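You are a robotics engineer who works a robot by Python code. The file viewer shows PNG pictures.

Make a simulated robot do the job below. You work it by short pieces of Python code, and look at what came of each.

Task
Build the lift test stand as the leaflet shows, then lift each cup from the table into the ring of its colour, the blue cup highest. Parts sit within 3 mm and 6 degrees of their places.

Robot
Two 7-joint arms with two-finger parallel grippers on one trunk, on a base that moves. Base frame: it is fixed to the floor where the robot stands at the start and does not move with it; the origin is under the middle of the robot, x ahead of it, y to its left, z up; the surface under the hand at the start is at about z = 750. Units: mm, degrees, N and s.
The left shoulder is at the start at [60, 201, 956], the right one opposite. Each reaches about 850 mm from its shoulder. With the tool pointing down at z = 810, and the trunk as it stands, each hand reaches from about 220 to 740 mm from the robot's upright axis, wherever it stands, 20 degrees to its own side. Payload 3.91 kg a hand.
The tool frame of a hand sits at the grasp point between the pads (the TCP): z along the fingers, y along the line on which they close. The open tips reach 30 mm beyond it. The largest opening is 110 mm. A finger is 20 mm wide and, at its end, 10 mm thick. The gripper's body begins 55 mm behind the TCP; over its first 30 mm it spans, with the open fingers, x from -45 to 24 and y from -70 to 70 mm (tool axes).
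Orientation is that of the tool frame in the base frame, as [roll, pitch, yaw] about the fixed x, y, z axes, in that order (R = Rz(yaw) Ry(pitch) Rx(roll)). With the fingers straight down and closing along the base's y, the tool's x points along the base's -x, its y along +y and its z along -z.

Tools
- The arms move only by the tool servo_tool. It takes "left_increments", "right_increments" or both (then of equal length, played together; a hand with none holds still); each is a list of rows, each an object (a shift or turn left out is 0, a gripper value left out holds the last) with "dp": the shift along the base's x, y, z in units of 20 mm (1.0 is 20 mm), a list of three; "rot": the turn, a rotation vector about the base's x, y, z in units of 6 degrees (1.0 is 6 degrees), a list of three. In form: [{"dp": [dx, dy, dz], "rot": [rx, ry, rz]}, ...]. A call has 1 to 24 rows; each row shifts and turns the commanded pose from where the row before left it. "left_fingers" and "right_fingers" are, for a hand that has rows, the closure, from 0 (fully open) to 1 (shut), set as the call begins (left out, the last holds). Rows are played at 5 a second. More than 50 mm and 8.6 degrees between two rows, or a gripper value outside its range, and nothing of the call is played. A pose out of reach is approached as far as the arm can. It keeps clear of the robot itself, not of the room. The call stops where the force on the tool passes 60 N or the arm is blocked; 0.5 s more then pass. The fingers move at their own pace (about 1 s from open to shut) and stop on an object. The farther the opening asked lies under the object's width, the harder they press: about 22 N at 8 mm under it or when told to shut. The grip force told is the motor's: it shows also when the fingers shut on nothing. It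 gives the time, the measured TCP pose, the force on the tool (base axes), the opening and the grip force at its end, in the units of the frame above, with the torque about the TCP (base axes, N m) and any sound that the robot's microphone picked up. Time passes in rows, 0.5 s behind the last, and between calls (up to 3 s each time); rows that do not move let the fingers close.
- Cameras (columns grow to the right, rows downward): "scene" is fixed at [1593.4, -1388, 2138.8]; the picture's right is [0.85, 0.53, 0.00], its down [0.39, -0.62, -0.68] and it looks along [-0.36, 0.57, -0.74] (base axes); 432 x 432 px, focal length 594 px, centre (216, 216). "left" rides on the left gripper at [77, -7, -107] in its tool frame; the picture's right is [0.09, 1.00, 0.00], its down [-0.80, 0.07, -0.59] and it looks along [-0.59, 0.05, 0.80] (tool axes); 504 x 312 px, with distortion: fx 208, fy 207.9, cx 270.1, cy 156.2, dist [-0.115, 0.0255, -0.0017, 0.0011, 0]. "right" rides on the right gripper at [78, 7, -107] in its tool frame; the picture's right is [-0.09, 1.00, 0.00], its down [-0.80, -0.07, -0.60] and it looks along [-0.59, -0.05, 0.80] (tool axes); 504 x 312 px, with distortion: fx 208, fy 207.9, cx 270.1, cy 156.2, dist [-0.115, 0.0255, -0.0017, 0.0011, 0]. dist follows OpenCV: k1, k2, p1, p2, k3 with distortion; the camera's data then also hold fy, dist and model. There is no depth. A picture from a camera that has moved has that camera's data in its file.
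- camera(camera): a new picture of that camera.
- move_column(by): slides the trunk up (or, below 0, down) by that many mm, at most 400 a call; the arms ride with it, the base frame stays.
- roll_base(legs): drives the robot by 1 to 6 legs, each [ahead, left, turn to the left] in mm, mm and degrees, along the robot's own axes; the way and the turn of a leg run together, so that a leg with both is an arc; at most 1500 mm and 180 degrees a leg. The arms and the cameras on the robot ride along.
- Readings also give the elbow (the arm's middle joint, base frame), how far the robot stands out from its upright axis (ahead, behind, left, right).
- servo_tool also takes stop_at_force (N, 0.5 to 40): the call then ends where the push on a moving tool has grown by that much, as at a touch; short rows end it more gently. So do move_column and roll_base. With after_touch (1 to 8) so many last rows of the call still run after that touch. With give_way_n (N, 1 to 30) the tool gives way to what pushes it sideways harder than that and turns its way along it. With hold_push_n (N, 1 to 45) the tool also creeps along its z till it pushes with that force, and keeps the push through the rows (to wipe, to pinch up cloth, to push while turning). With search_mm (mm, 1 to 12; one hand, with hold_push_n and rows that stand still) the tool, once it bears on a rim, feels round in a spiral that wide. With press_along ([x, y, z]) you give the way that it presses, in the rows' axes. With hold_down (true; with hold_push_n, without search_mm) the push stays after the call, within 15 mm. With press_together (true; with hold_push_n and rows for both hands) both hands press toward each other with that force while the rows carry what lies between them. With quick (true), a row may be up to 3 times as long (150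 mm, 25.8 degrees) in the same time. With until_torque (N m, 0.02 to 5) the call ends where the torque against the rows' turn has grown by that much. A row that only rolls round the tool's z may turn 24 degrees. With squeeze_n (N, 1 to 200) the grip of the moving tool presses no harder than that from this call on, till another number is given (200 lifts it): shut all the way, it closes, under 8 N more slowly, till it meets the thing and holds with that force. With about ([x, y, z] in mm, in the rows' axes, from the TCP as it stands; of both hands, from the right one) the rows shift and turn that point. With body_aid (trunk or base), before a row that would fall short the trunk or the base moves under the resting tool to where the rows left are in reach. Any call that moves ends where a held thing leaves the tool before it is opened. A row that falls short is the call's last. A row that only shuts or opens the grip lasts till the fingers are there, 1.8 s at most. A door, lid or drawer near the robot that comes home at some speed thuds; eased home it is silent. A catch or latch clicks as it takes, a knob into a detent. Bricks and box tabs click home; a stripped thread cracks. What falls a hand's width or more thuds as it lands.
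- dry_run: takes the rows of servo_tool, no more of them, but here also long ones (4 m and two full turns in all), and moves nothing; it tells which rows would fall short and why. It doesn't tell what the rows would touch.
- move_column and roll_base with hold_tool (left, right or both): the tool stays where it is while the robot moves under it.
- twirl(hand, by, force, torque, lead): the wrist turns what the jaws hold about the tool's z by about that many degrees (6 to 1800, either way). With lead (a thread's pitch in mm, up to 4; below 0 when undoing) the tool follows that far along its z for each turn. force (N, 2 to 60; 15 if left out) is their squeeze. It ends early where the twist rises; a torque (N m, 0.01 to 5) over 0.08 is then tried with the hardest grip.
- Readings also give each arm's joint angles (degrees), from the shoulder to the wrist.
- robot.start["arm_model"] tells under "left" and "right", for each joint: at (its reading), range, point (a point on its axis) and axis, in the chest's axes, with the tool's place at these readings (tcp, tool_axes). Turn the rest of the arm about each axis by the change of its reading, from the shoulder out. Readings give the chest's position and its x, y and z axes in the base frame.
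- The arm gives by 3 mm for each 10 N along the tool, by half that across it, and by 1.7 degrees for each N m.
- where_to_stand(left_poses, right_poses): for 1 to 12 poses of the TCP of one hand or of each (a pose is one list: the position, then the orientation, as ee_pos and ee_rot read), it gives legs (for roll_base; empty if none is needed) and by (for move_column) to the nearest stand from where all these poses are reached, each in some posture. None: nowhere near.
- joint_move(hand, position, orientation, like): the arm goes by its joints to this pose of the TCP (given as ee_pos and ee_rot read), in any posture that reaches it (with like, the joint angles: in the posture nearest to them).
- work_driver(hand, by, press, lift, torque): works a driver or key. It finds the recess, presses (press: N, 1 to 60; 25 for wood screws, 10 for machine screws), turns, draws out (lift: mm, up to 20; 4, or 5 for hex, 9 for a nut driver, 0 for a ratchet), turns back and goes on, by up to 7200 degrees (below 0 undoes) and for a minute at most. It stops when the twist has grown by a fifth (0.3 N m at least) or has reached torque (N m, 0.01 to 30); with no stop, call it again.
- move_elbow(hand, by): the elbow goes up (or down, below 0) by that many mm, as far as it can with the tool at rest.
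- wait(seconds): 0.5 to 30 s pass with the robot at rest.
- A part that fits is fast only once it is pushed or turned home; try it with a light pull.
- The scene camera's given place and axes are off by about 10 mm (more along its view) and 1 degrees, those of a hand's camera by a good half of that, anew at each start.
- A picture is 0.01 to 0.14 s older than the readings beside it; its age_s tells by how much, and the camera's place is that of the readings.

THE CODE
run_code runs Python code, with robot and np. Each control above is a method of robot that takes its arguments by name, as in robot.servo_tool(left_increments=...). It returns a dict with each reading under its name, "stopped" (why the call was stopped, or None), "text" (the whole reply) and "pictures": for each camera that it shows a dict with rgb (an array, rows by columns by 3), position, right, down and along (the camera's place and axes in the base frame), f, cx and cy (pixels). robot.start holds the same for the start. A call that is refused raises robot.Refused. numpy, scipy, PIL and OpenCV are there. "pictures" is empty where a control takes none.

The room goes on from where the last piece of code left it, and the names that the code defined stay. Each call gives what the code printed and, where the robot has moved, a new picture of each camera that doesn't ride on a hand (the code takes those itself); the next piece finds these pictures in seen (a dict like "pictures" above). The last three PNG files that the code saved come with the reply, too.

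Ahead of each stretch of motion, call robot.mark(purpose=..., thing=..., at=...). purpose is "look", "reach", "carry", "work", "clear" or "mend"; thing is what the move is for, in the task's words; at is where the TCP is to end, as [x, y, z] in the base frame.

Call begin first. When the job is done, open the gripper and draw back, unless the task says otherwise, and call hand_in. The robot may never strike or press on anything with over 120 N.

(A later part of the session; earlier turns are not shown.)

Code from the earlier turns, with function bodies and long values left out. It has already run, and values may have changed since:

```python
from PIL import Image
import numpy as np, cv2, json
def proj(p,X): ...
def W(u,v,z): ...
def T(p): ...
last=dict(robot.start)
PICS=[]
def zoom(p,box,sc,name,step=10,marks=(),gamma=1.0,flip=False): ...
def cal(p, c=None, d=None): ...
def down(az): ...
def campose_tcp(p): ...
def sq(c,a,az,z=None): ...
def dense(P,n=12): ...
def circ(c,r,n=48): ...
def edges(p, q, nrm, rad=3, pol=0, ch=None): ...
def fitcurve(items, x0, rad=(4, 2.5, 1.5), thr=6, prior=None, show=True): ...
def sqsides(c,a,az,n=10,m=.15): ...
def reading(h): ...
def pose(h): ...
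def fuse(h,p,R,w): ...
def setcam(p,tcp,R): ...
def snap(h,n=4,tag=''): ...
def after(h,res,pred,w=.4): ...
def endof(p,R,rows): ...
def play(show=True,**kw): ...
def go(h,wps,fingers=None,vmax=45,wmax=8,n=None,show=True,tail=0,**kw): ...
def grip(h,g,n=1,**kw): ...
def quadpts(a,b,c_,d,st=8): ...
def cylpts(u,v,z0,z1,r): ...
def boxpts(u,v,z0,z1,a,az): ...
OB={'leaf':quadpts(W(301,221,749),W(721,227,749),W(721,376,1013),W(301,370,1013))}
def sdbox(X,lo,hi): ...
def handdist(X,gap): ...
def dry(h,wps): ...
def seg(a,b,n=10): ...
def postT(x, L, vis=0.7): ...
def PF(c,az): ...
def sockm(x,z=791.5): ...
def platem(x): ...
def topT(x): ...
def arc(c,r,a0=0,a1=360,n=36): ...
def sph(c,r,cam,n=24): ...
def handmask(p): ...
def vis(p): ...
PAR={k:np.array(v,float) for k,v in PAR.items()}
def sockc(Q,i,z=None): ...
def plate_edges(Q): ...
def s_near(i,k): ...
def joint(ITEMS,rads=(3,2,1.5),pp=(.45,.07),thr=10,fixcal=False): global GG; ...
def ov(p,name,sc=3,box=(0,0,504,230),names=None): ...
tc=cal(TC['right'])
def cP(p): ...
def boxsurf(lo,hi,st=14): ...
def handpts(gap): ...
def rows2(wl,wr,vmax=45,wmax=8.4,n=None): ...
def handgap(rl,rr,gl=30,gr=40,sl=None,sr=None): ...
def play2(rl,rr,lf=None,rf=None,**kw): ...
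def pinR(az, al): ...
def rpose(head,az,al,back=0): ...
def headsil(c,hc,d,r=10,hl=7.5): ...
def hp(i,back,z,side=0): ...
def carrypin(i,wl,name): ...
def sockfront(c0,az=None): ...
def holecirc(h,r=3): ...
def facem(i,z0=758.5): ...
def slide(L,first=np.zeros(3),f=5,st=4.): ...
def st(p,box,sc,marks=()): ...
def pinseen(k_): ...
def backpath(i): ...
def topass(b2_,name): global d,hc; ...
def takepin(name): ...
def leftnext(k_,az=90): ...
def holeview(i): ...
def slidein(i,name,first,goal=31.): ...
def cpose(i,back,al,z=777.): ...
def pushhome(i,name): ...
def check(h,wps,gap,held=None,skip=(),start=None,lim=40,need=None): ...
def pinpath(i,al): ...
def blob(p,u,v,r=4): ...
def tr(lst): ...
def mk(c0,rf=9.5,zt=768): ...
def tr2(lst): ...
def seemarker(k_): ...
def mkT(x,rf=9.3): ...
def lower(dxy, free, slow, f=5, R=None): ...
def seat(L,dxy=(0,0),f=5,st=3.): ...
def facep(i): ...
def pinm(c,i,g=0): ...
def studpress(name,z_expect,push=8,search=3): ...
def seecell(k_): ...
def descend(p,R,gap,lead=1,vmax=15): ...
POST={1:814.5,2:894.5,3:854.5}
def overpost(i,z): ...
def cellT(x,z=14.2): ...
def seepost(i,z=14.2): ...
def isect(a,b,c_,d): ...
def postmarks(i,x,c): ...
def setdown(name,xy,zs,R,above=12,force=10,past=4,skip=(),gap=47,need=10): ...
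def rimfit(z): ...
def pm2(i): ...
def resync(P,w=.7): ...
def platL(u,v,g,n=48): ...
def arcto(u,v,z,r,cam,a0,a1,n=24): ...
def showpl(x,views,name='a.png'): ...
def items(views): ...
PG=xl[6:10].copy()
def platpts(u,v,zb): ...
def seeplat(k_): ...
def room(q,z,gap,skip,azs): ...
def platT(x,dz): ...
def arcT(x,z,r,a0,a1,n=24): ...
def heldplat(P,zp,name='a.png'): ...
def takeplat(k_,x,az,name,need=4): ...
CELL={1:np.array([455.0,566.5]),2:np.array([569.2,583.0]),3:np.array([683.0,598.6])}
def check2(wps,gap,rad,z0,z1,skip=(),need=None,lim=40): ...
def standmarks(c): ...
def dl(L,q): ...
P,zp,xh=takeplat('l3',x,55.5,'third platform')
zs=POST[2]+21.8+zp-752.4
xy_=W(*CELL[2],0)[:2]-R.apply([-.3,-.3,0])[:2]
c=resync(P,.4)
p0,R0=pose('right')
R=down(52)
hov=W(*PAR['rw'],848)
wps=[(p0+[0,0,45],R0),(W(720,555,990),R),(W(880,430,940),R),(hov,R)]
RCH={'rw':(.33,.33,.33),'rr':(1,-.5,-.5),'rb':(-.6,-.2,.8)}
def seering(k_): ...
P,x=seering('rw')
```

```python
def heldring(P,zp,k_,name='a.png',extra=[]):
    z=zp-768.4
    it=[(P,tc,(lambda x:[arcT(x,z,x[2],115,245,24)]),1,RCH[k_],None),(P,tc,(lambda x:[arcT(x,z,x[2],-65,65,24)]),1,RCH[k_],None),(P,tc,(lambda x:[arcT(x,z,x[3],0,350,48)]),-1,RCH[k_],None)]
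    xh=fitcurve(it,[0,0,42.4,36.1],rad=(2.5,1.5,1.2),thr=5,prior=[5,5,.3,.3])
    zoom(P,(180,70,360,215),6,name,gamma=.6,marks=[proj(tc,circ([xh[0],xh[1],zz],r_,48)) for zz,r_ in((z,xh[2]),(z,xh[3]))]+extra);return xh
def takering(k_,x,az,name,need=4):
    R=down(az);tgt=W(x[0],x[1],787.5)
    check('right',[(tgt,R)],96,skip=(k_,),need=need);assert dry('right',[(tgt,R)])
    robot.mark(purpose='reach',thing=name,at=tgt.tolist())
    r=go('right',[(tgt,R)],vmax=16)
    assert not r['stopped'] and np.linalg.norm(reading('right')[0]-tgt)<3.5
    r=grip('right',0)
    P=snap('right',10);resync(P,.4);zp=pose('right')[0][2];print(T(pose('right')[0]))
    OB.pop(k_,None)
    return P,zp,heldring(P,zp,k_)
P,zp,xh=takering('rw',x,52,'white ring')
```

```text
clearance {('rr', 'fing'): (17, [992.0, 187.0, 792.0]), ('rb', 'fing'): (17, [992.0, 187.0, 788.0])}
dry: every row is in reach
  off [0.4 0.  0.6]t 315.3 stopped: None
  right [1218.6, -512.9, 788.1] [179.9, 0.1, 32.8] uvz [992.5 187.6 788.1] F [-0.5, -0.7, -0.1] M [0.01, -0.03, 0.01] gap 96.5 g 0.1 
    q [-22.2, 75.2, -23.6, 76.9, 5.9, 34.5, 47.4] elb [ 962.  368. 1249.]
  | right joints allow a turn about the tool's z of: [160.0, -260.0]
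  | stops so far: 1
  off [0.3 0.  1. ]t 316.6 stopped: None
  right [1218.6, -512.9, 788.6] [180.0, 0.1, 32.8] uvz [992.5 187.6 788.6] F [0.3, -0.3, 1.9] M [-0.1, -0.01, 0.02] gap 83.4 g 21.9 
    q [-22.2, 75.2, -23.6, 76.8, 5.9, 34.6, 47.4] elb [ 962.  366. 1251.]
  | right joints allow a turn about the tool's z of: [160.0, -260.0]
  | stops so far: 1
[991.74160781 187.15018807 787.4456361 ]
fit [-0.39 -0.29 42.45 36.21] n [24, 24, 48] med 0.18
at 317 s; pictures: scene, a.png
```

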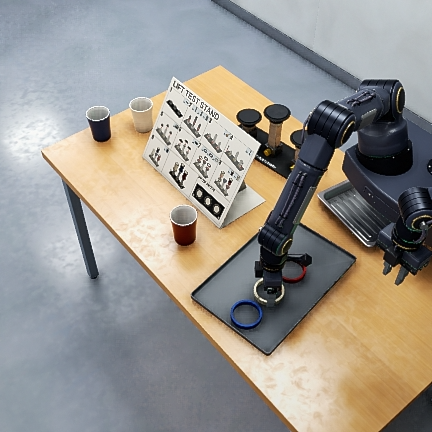

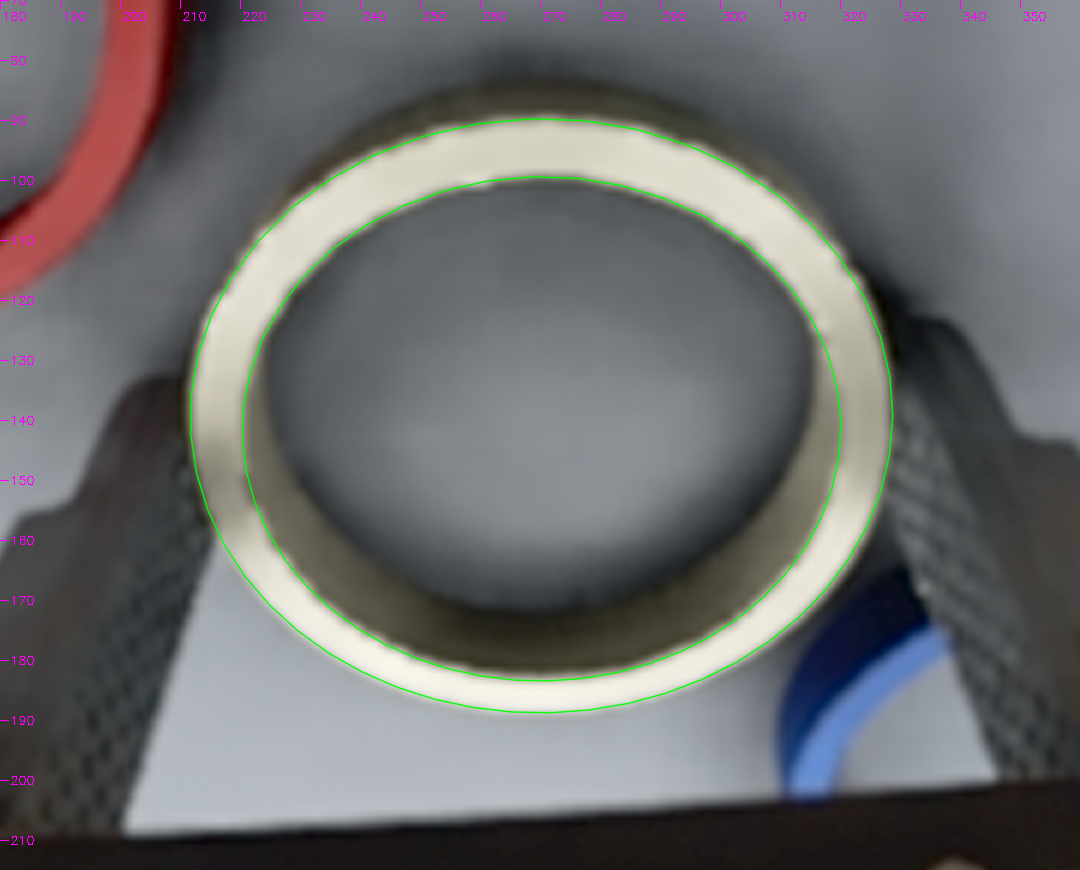

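```python
FL={i:POST[i]+21.8+14.0 for i in(1,2,3)}
p0,R0=pose('right');R=down(52)
zs=FL[1]+zp-752
hov=W(*CELL[1],zs+28)
wps=[(p0+[0,0,50],R0),(W(860,440,960),R),(W(700,550,1000),R),(W(455,566,1000),R),(hov,R)]
check2(wps,84,42.5,19,36,skip=('tray','rr','rb','cell1','plat1'),need=20);assert dry('right',wps+[(W(*CELL[1],zs-4),R)])
robot.mark(purpose='carry',thing='white ring',at=W(*CELL[1],zs).tolist())
r=go('right',wps,vmax=42)
def overplat(i,k_,zp):
    P=snap('right',16);c=resync(P,.6);print(T(pose('right')[0]),T(P['raw'][0]))
    xh=heldring(P,zp,k_,None);g=[FL[i],43.6,FL[i]+4,34.7]
    zoom(P,(190,55,350,200),7,'a.png',gamma=.5,marks=[proj(c,L) for L in platL(*CELL[i],g)])
    zoom(P,(190,55,350,200),7,'b.png',gamma=.5)
    return P,c,xh,g
P,c,xh2,g=overplat(1,'rw',zp)
```

```text
clearance {('plat2', 'fing'): (32, [455.0, 566.0, 914.0])}
held {'cell2': (39, [608.0, 556.0, 1000.0]), 'plat2': (29, [638.0, 554.0, 1000.0])}
dry: every row is in reach
  off [0.6 0.4 2.4]t 322.2 stopped: None
  right [837.6, 23.1, 916.1] [179.9, -0.2, 32.5] uvz [455.4 567.1 916.1] F [0.3, 0.6, -0.2] M [-0.01, 0.0, 0.02] gap 83.4 g 22.1 
    q [-58.3, -46.7, -107.5, 96.7, -64.5, 61.1, 6.1] elb [ 605.  800. 1272.]
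  | right joints allow a turn about the tool's z of: [180.0, -180.0]
  | stops so far: 1
[454.50285273 568.5070399  914.19912995] [454.23535921 569.19036971 913.96347499]
fit [-0.63 -0.19 42.34 36.25] n [11, 17, 43] med 0.18
at 322 s; pictures: scene, a.png, b.png
```

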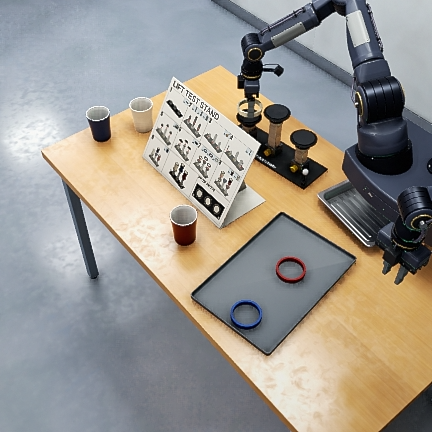

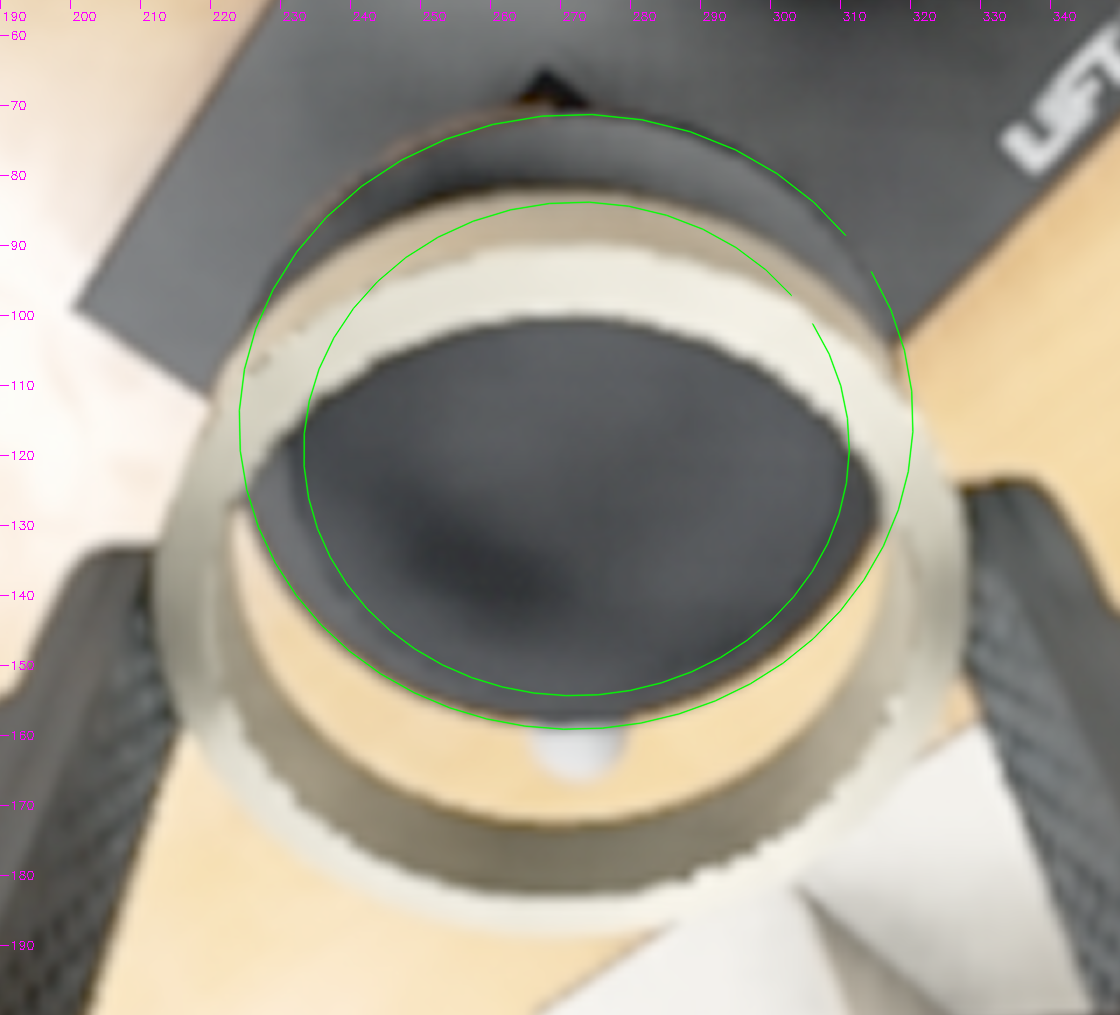

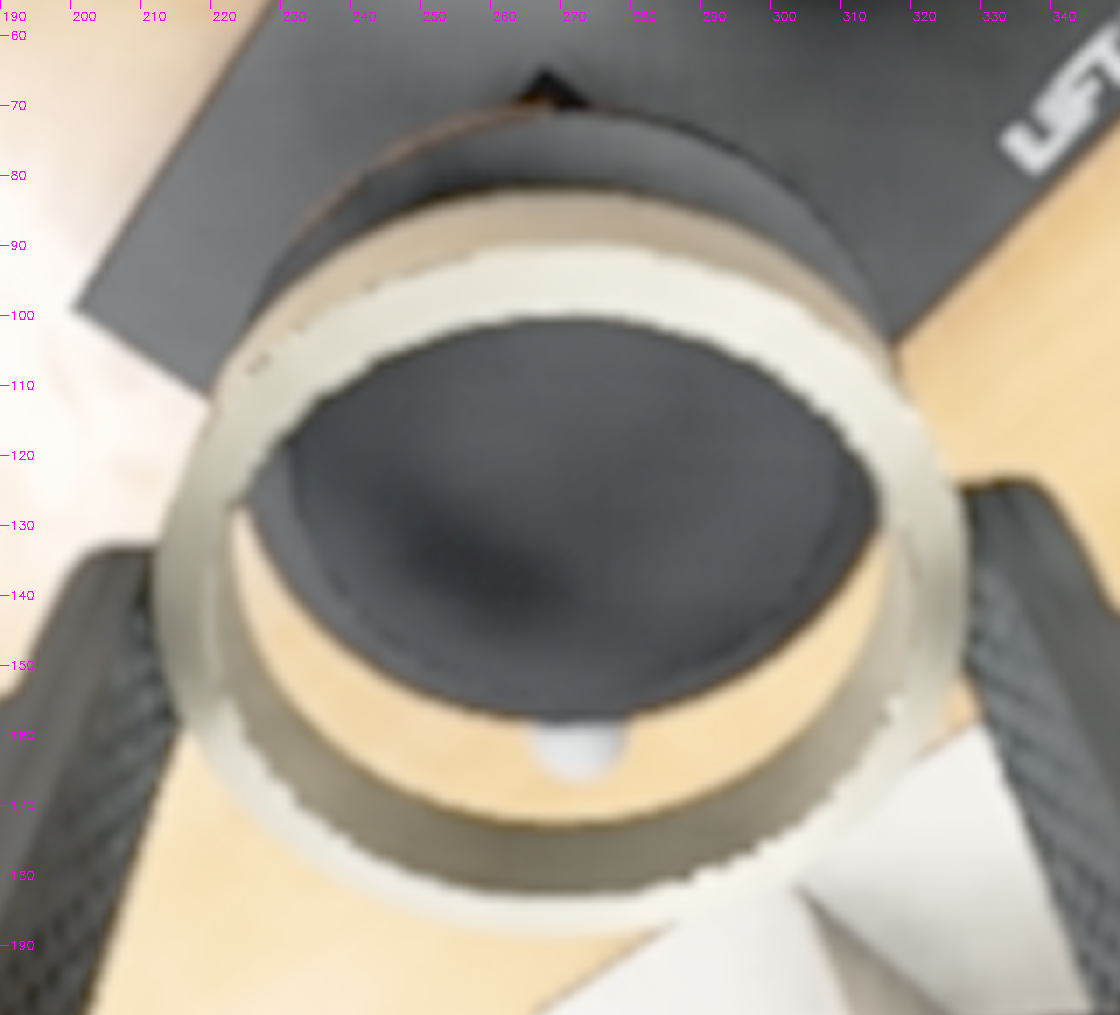

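```python
def fitplat(P,c,i,xh,zp,name='a.png'):
    # mask out what the held ring hides
    zt=zp-768.4;zb=zp-752
    from matplotlib.path import Path
    inn=Path(proj(tc,circ([xh[0],xh[1],zt],xh[3]-1.2,60)));inb=Path(proj(tc,circ([xh[0],xh[1],zb],xh[3]-1.2,60)))
    o1=Path(proj(tc,circ([xh[0],xh[1],zt],xh[2]+1.2,60)));o2=Path(proj(tc,circ([xh[0],xh[1],zb],xh[2]+1.2,60)))
    m=lambda q:(inn.contains_points(q)&inb.contains_points(q))|~(o1.contains_points(q)|o2.contains_points(q))
    return m
try:
    import matplotlib;print('mpl ok')
except Exception as e: print(e)
def inpoly(L,q): 
    L=L.astype(np.float32);return np.array([cv2.pointPolygonTest(L,(float(a),float(b)),False)>0 for a,b in q])
def fitplat(P,c,i,xh,zp,name='a.png',q0=None):
    zt=zp-768.4;zb=zp-752
    C=lambda z,r_:proj(tc,circ([xh[0],xh[1],z],r_,60))
    m=lambda q:(inpoly(C(zt,xh[3]-1.5),q)&inpoly(C(zb,xh[3]-1.5),q))|~(inpoly(C(zt,xh[2]+1.5),q)|inpoly(C(zb,xh[2]+1.5),q))
    it=[(P,c,(lambda x:[arcto(x[0],x[1],FL[i],x[2],c,100,260,50)]),-1,(.5,.4,.1),m)]
    x=fitcurve(it,[*(CELL[i] if q0 is None else q0),43.4],rad=(2.5,1.5,1.2),thr=8,prior=[9,9,.15])
    zoom(P,(190,55,350,200),7,name,gamma=.5,marks=[proj(c,L) for L in platL(x[0],x[1],[FL[i],x[2],FL[i]+4,34.7])])
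    p,R=pose('right');d=R.inv().apply(W(x[0],x[1],FL[i])-p);print('platform in tool',d.round(2),'tilt',R.inv().apply([0,0,-1]).round(4))
    return x
xq=fitplat(P,c,1,xh2,zp)
```

```text
No module named 'matplotlib'
fit [454.06 567.48  43.44] n [45] med 0.07
platform in tool [-1.26  0.42 63.9 ] tilt [-0.0028  0.0021  1.    ]
at 322 s; pictures: a.png
```

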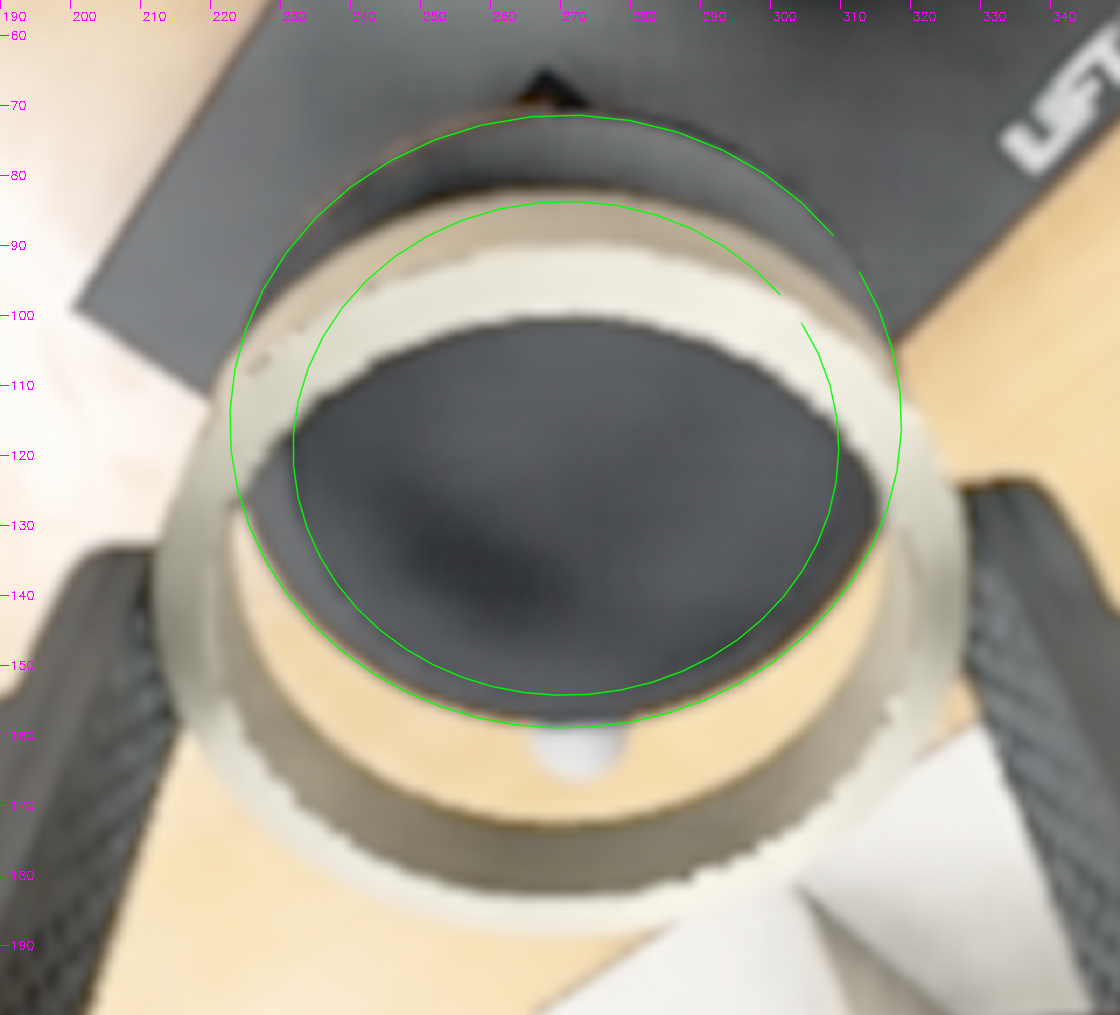

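```python
def ringdown(name,i,k_,xq,xh,zp,R):
    zs=FL[i]+zp-752
    p1=W(xq[0],xq[1],zs+8.5)-R.apply([xh[0],xh[1],0])
    check('right',[(p1,R),(p1-[0,0,10],R)],84,skip=('plat%d'%i,'cell%d'%i,'post%d'%i),need=10,lim=30)
    robot.mark(purpose='carry',thing=name,at=(p1-[0,0,8.5]).tolist())
    r_=go('right',[(p1,R)],vmax=14);assert not r_['stopped']
    P=snap('right',16);c=cal(P);x=fitplat(P,c,i,xh,zp,'b.png',q0=xq[:2])
    p,Rn=pose('right');d=(W(x[0],x[1],0)-(p+Rn.apply([xh[0],xh[1],33])))[:2];print('left to shift',d.round(2))
    assert np.linalg.norm(d)<2.5
    rows=[{'dp':(np.r_[d,-2]/20).tolist()}]+[{'dp':[0,0,-2.6/20]}]*4
    r_=play(right_increments=rows,stop_at_force=6)
    P=snap('right',12);resync(P,.4);print('z',r_['right_ee_pos'][2],pose('right')[0][2].round(1),'expected',round(zs,1))
    heldring(P,zp,k_);return r_,P
xhm=(xh+xh2)/2
r,P=ringdown('white ring',1,'rw',xq,xhm,zp,down(52))
```

```text
clearance {('plat2', 'body'): (16, [455.0, 568.0, 884.0])}
  off [ 0.7 -1.2  0.8]t 323.1 stopped: None
  right [837.7, 22.8, 895.0] [179.9, -0.1, 32.4] uvz [455.6 566.8 895. ] F [-0.1, -0.8, -0.1] M [-0.01, 0.02, 0.03] gap 83.4 g 21.7 
    q [-60.1, -48.9, -109.9, 96.4, -66.9, 59.5, 7.4] elb [ 594.  798. 1262.]
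  | right joints allow a turn about the tool's z of: [180.0, -180.0]
  | stops so far: 1
fit [454.06 567.48  43.4 ] n [0] med 0.0
platform in tool [-0.15 -0.88 44.15] tilt [-1.5e-03 -4.0e-04  1.0e+00]
left to shift [-0.03  0.74]
  off [ 1.  -0.2  5. ]t 324.7 stopped: stopped in row 5 (right hand): the force on the tool changed by as much as was asked; the commanded pose now lies on the row's line, as far along as the tool got
  right [838.0, 23.8, 887.1] [179.9, -0.1, 32.4] uvz [455.6 567.8 887.1] F [-0.2, -0.2, 0.0] M [-0.02, -0.01, 0.02] gap 83.4 g 22.2 
    q [-60.4, -49.7, -110.8, 96.3, -67.7, 58.7, 7.7] elb [ 592.  797. 1254.]
  | right joints allow a turn about the tool's z of: [180.0, -180.0]
  | stops so far: 1
  | stopped in row 5 (right hand): the force on the tool changed by as much as was asked; the commanded pose now lies on the row's line, as far along as the tool got
z 887.1 887.0 expected 885.7
fit [-0.57 -0.2  42.4  36.18] n [20, 20, 48] med 0.16
at 325 s; pictures: scene, b.png, a.png
```

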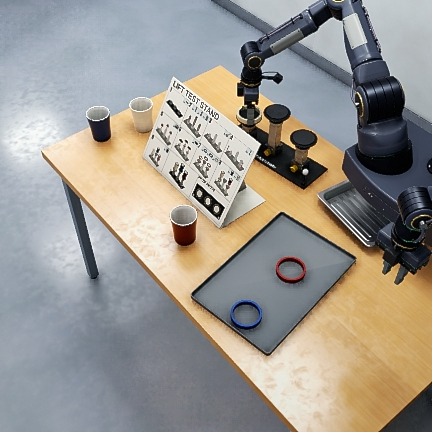

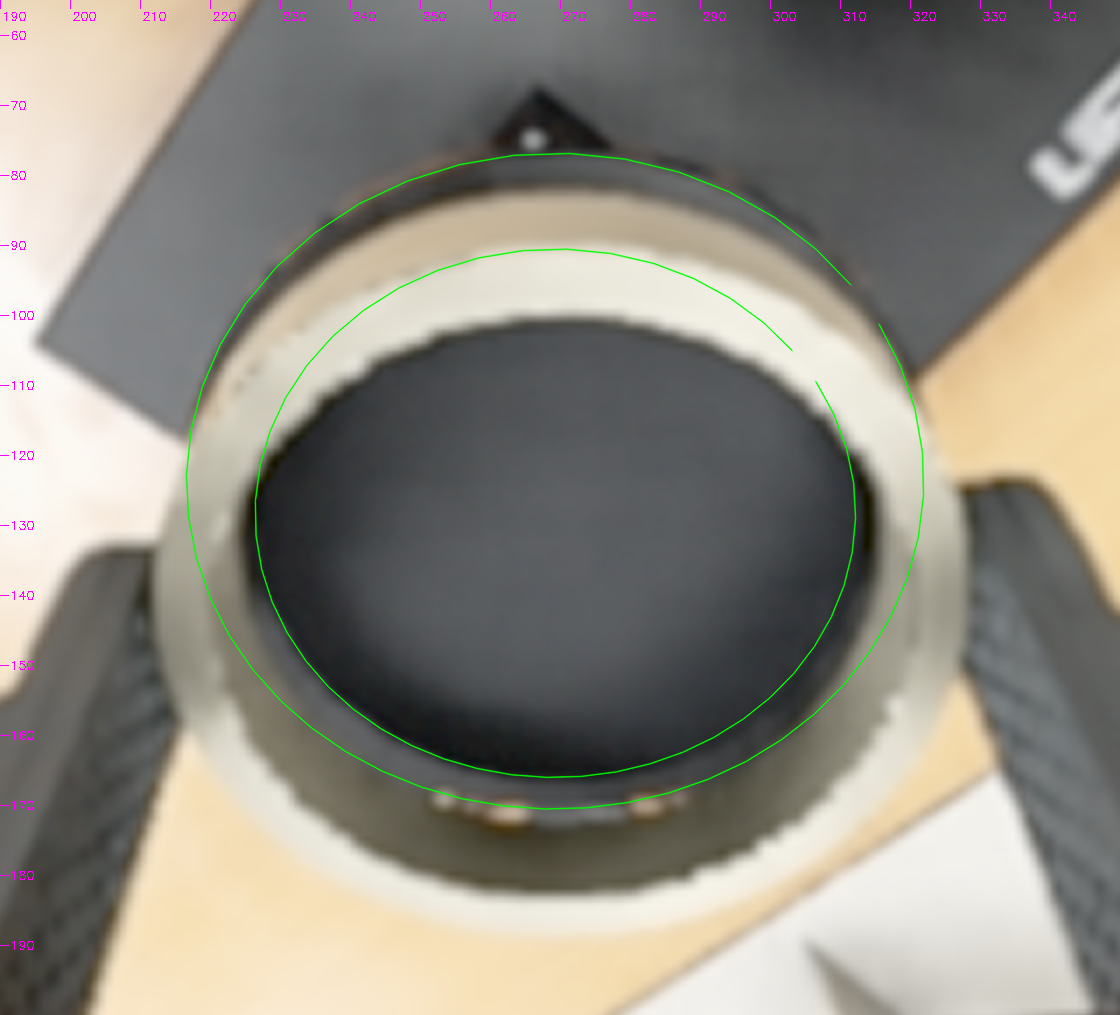

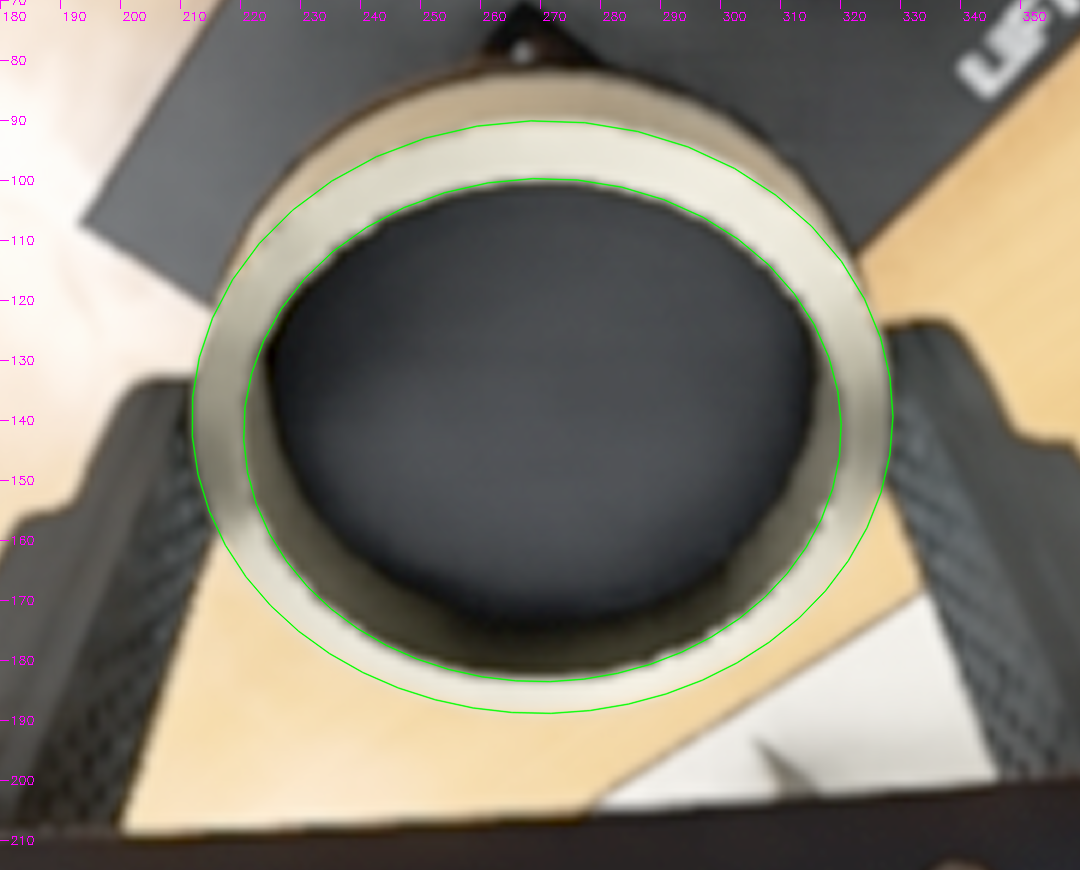

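```python
A=[p for p in PICS if p['hand']=='right'][-3:]
print([ (p['id'],T(np.array(p['position'])).round(1)) for p in A])
ims=[zoom(p,(215,140,325,195),10,None,gamma=.5) for p in (A[0],A[2])]
Image.fromarray(np.vstack(ims)).save('a.png')
for p in (A[0],A[2]):
    print([int(v) for v in p['rgb'][166:186,266:274].astype(float).mean(1)[:,0]],[int(v) for v in p['rgb'][166:186,266:274].astype(float).mean(1)[:,2]])
for z in(35.5,33.5,31.5,29.5): print(z,proj(tc,np.array([[-.5-36,0,z],[-.5-35,0,z]])).round(1)[:,1])
```

```text
[(104, array([ 507.7,  625.1, 1021.6])), (105, array([ 507.8,  623.8, 1001.8])), (106, array([508.5, 623.9, 994.3]))]
[221, 223, 226, 230, 233, 217, 149, 78, 55, 54, 55, 56, 57, 58, 59, 58, 60, 118, 195, 223] [147, 125, 113, 112, 119, 117, 74, 30, 26, 33, 36, 36, 36, 37, 38, 37, 38, 95, 170, 198]
[24, 22, 18, 14, 10, 7, 5, 4, 3, 3, 6, 8, 11, 13, 16, 16, 30, 109, 192, 223] [28, 26, 22, 17, 13, 9, 7, 4, 2, 2, 3, 4, 5, 7, 8, 7, 17, 91, 169, 198]
35.5 [170.5 169.6]
33.5 [171.9 171.1]
31.5 [173.4 172.5]
29.5 [174.9 174. ]
at 325 s; pictures: a.png
```

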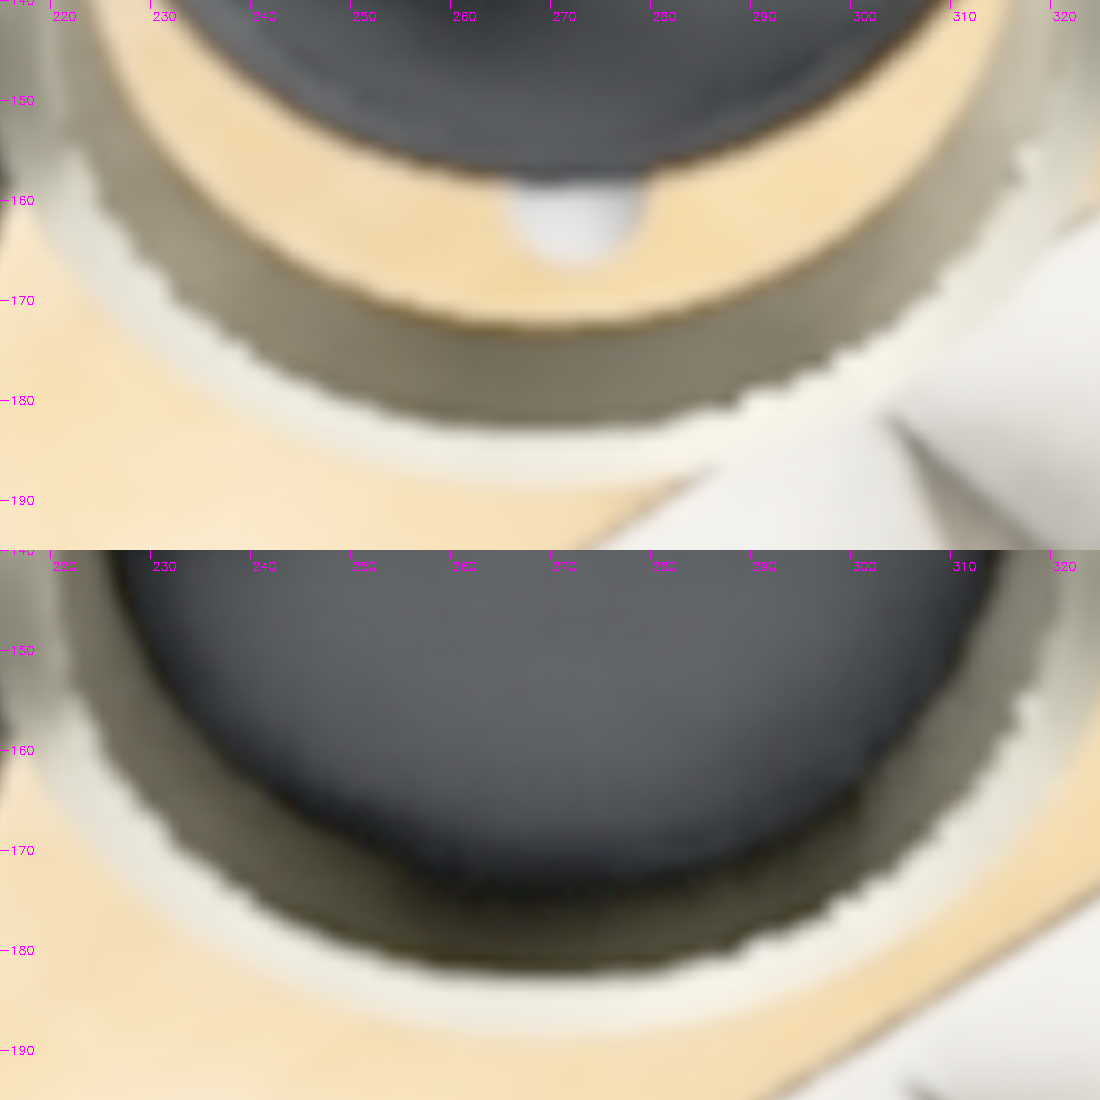

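```python
Pf=A[0]
it=[(Pf,tc,(lambda x:[arcT(xh2,x[0],42.3,-40,40,24)]),1,(.5,.4,.1),None),(Pf,tc,(lambda x:[arcT(xh2,x[1],36.25,130,230,24)]),1,(.5,.4,.1),None)]
print('top',zp-768.4);fitcurve(it,[35,34],rad=(2.5,1.5));
ims=[]
for i,k_ in((3,'rr'),(81,'rw'),(85,'rw'),(81,'rr'),(24,'rw'),(23,'rb'),(43,'rw'),(73,'rw')):
    p=PICS[i];cc=cal(p);q=PAR[k_];a=[int(t) for t in proj(cc,W(*q,762)[None])[0]]
    ims.append(zoom(p,(a[0]-50,a[1]-50,a[0]+50,a[1]+50),4,None,gamma=.5,step=20,marks=[proj(cc,arcto(*q,z,42.2,cc,a0,a1,8)) for z,a0,a1 in((752,-50,-10),(754.4,10,50),(768.4,-50,50))]))
Image.fromarray(np.vstack([np.hstack(ims[:4]),np.hstack(ims[4:])])).save('a.png')
```

```text
top 19.045636096052135
fit [35.64 33.81] n [24, 24] med 0.13
at 325 s; pictures: a.png
```

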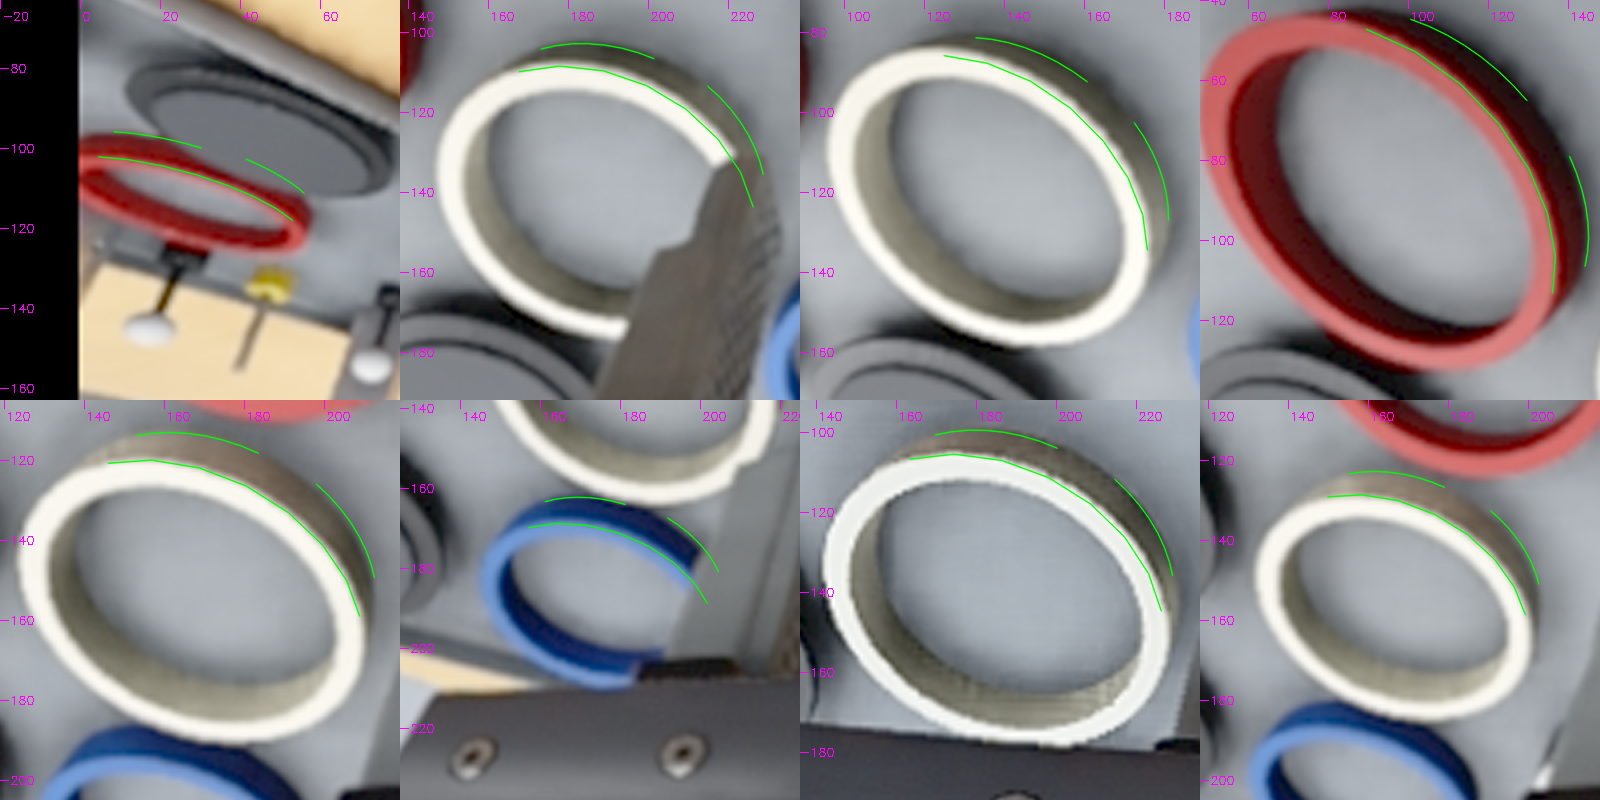

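```python
z_before=pose('right')[0][2]
r=studpress('white ring',884.5,push=6,search=2)
print([l for l in r['text'].split('\n') if 'sound' in l.lower() or 'heard' in l.lower() or 'touch' in l])
P=snap('right',16);resync(P,.4);print(z_before,T(pose('right')[0]),T(P['raw'][0]))
heldring(P,zp,'rw','b.png')
ims=[zoom(p,(215,140,325,195),10,None,gamma=.5) for p in (A[2],P)]
Image.fromarray(np.vstack(ims)).save('a.png')
ims=[zoom(p,(185,60,355,130),7,None,gamma=.5) for p in (A[2],P)]
Image.fromarray(np.vstack(ims)).save('c.png')
```

```text
off [-1.6 -0.9 -0.2]t 341.7 stopped: None
  right [836.0, 22.3, 886.8] [179.7, -0.1, 31.3] uvz [454.2 565.8 886.8] F [2.1, -1.1, 5.4] M [0.04, -0.14, 0.05] gap 83.4 g 21.8 
    q [-60.8, -49.9, -111.1, 95.6, -67.2, 58.8, 8.1] elb [ 591.  797. 1252.]
  | right joints allow a turn about the tool's z of: [180.0, -180.0]
  | the right tool went since the first touch: [-1.8, -0.7, 0.0]
  | stops so far: 1
z 886.8 expected 884.5
['the right tool went since the first touch: [-1.8, -0.7, 0.0]']
886.9600658812566 [453.65635055 566.05600238 887.08182738] [453.27768877 566.26285614 887.28590928]
fit [-0.55 -0.24 42.43 36.19] n [20, 19, 48] med 0.18
at 342 s; pictures: scene, b.png, a.png, c.png
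```

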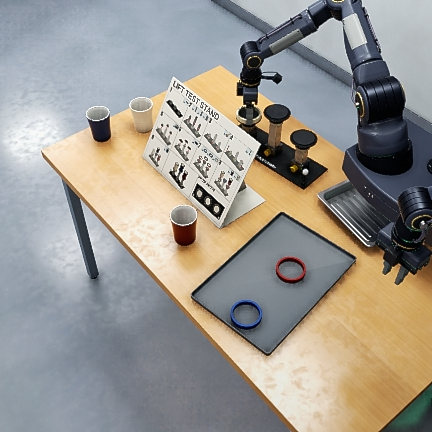

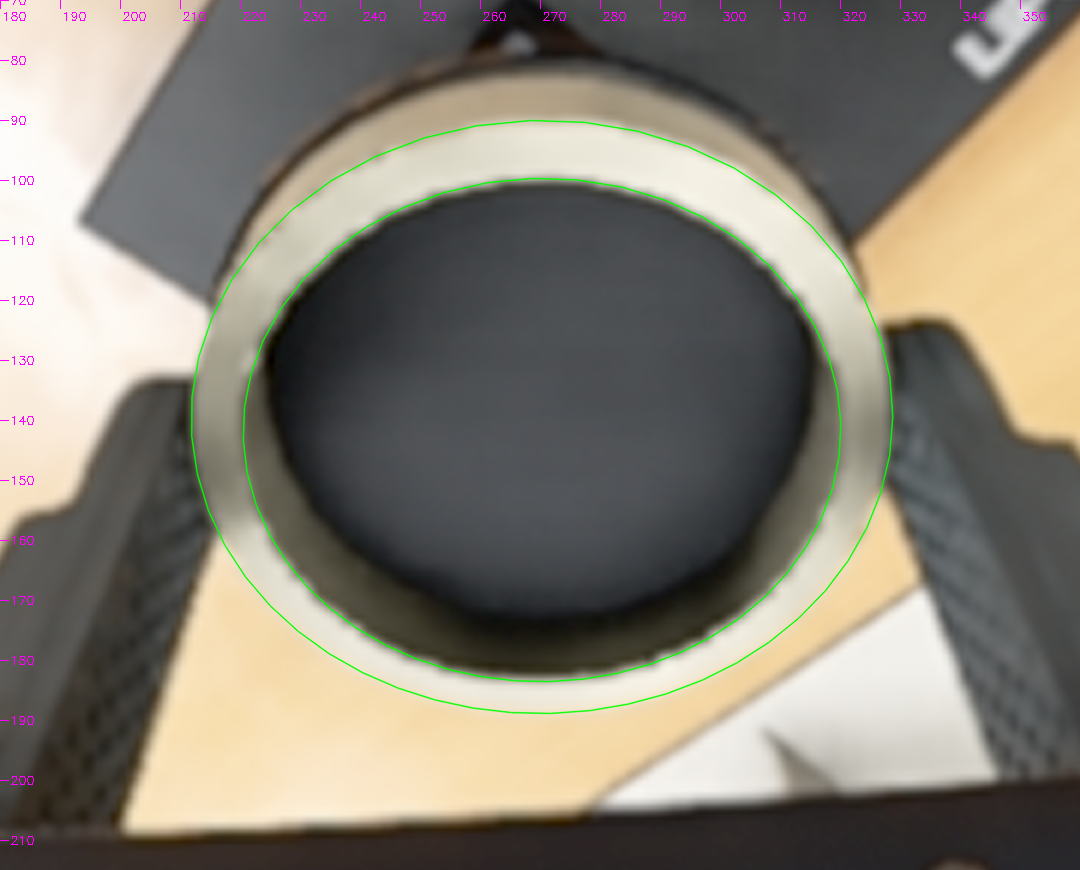

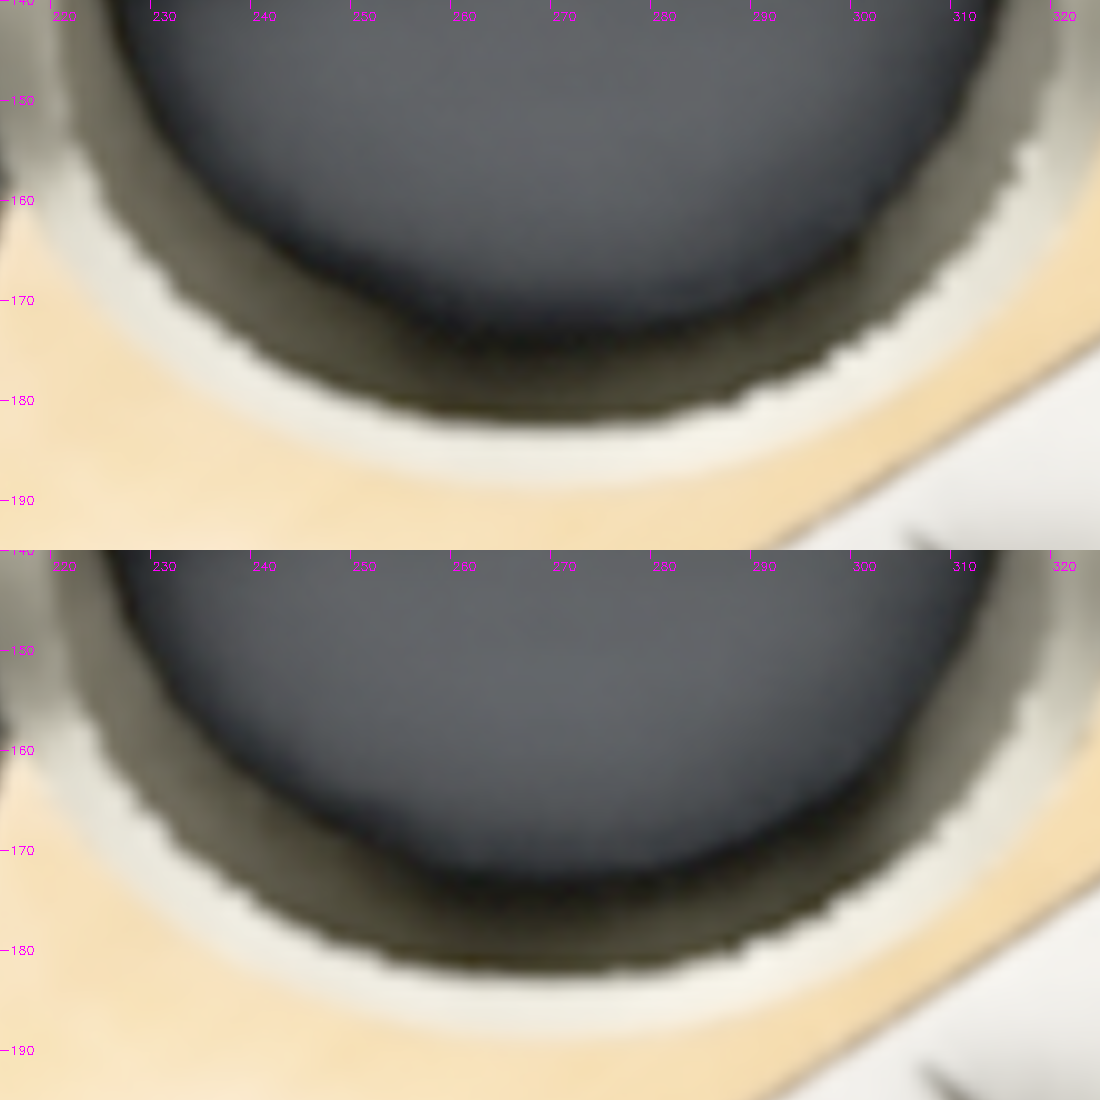

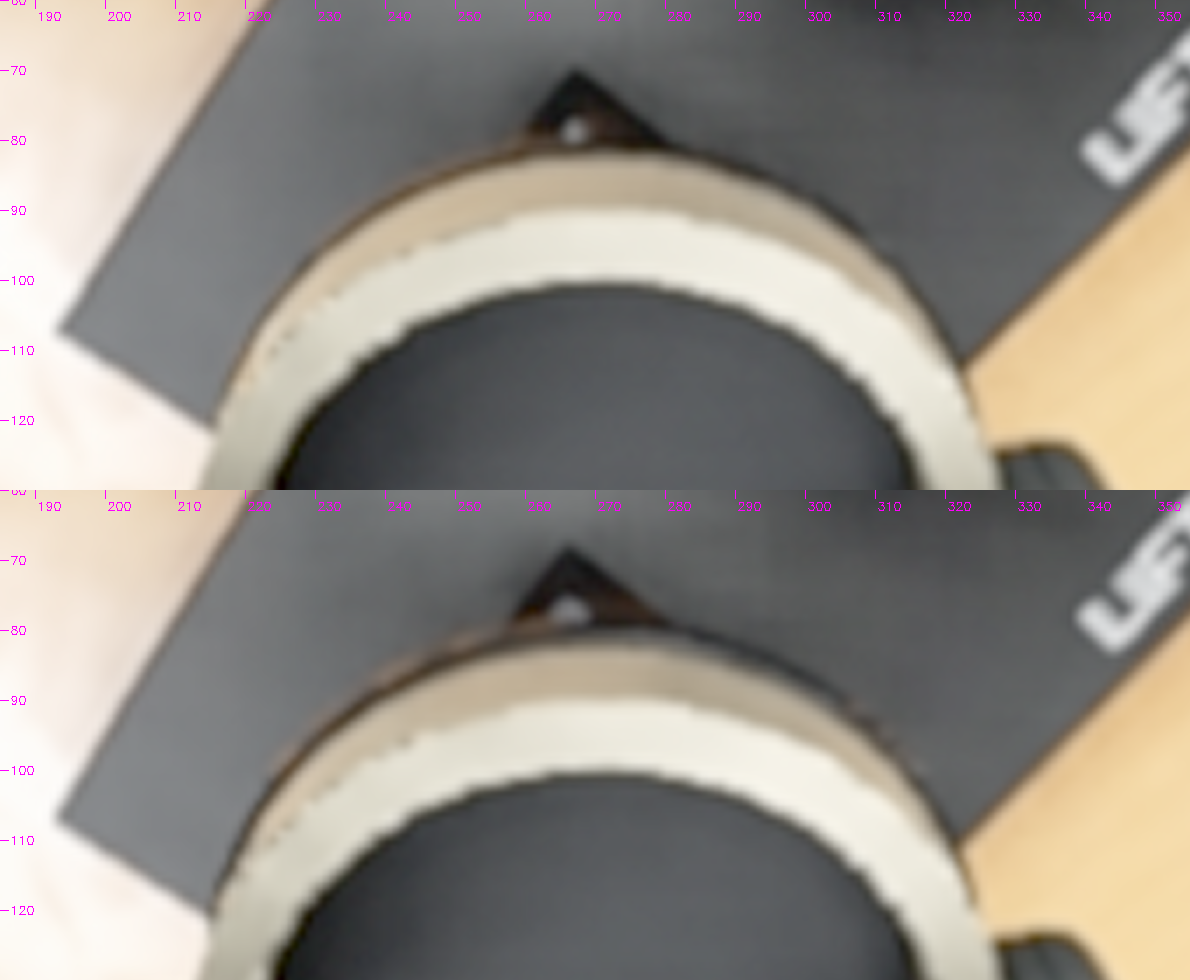

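```python
PS=P
for z in(33.5,35.5,38.5): print(z,proj(tc,np.array([[-.55+43.6,-.2,z],[-.55+43.6,-.2,z+3]])).round(1)[:,1])
print('ring foot',proj(tc,np.array([[-.55+42.3,-.2,35.6]])).round(1))
for p in (A[0],A[1],A[2],PS):
    col=p['rgb'][68:86,279:283].astype(float).mean(1);print(p['id'],[int(v) for v in col[:,1]])
ims=[zoom(p,(262,62,322,112),9,None,gamma=.45,step=5) for p in (A[1],A[2],PS)]
Image.fromarray(np.hstack(ims)).save('a.png')
# the disc's width in the held-platform pictures
HP=[p for p in PICS if p['hand']=='right' and 85<p.get('gap',0)<88]
for p in HP[::2]:
    print(p['id'],[int(v) for v in p['rgb'][140:145,312:332].astype(float).mean(0)[:,1]])
print([proj(tc,np.array([[-.3,-.3+r_,19]])).round(1)[0] for r_ in(35,36,37,43.6)])
```

```text
33.5 [81.6 80.3]
35.5 [80.7 79.5]
38.5 [79.5 78.3]
ring foot [[265.   82.6]]
104 [31, 30, 27, 21, 28, 48, 55, 53, 51, 48, 44, 38, 33, 29, 26, 47, 84, 107]
105 [34, 33, 32, 31, 30, 28, 28, 28, 25, 22, 28, 36, 36, 33, 37, 61, 96, 115]
106 [37, 37, 36, 35, 33, 31, 29, 27, 27, 26, 24, 18, 11, 6, 24, 58, 93, 112]
107 [37, 36, 35, 34, 33, 31, 29, 29, 28, 23, 16, 10, 14, 29, 45, 65, 89, 103]
91 [23, 23, 23, 22, 22, 21, 18, 16, 26, 39, 41, 39, 36, 33, 29, 26, 22, 16, 13, 16]
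93 [24, 23, 22, 21, 20, 19, 17, 10, 6, 7, 7, 7, 5, 4, 3, 3, 2, 3, 11, 22]
96 [24, 24, 24, 23, 23, 22, 20, 14, 13, 18, 19, 18, 15, 12, 9, 6, 4, 4, 13, 25]
99 [22, 22, 22, 21, 20, 19, 16, 11, 14, 23, 27, 27, 26, 25, 24, 24, 24, 22, 19, 19]
101 [25, 25, 24, 24, 24, 23, 20, 13, 10, 15, 17, 15, 12, 9, 7, 5, 4, 6, 17, 27]
[array([318.3, 143.6]), array([319.7, 143.5]), array([321.1, 143.4]), array([330.1, 142.7])]
at 342 s; pictures: a.png
```

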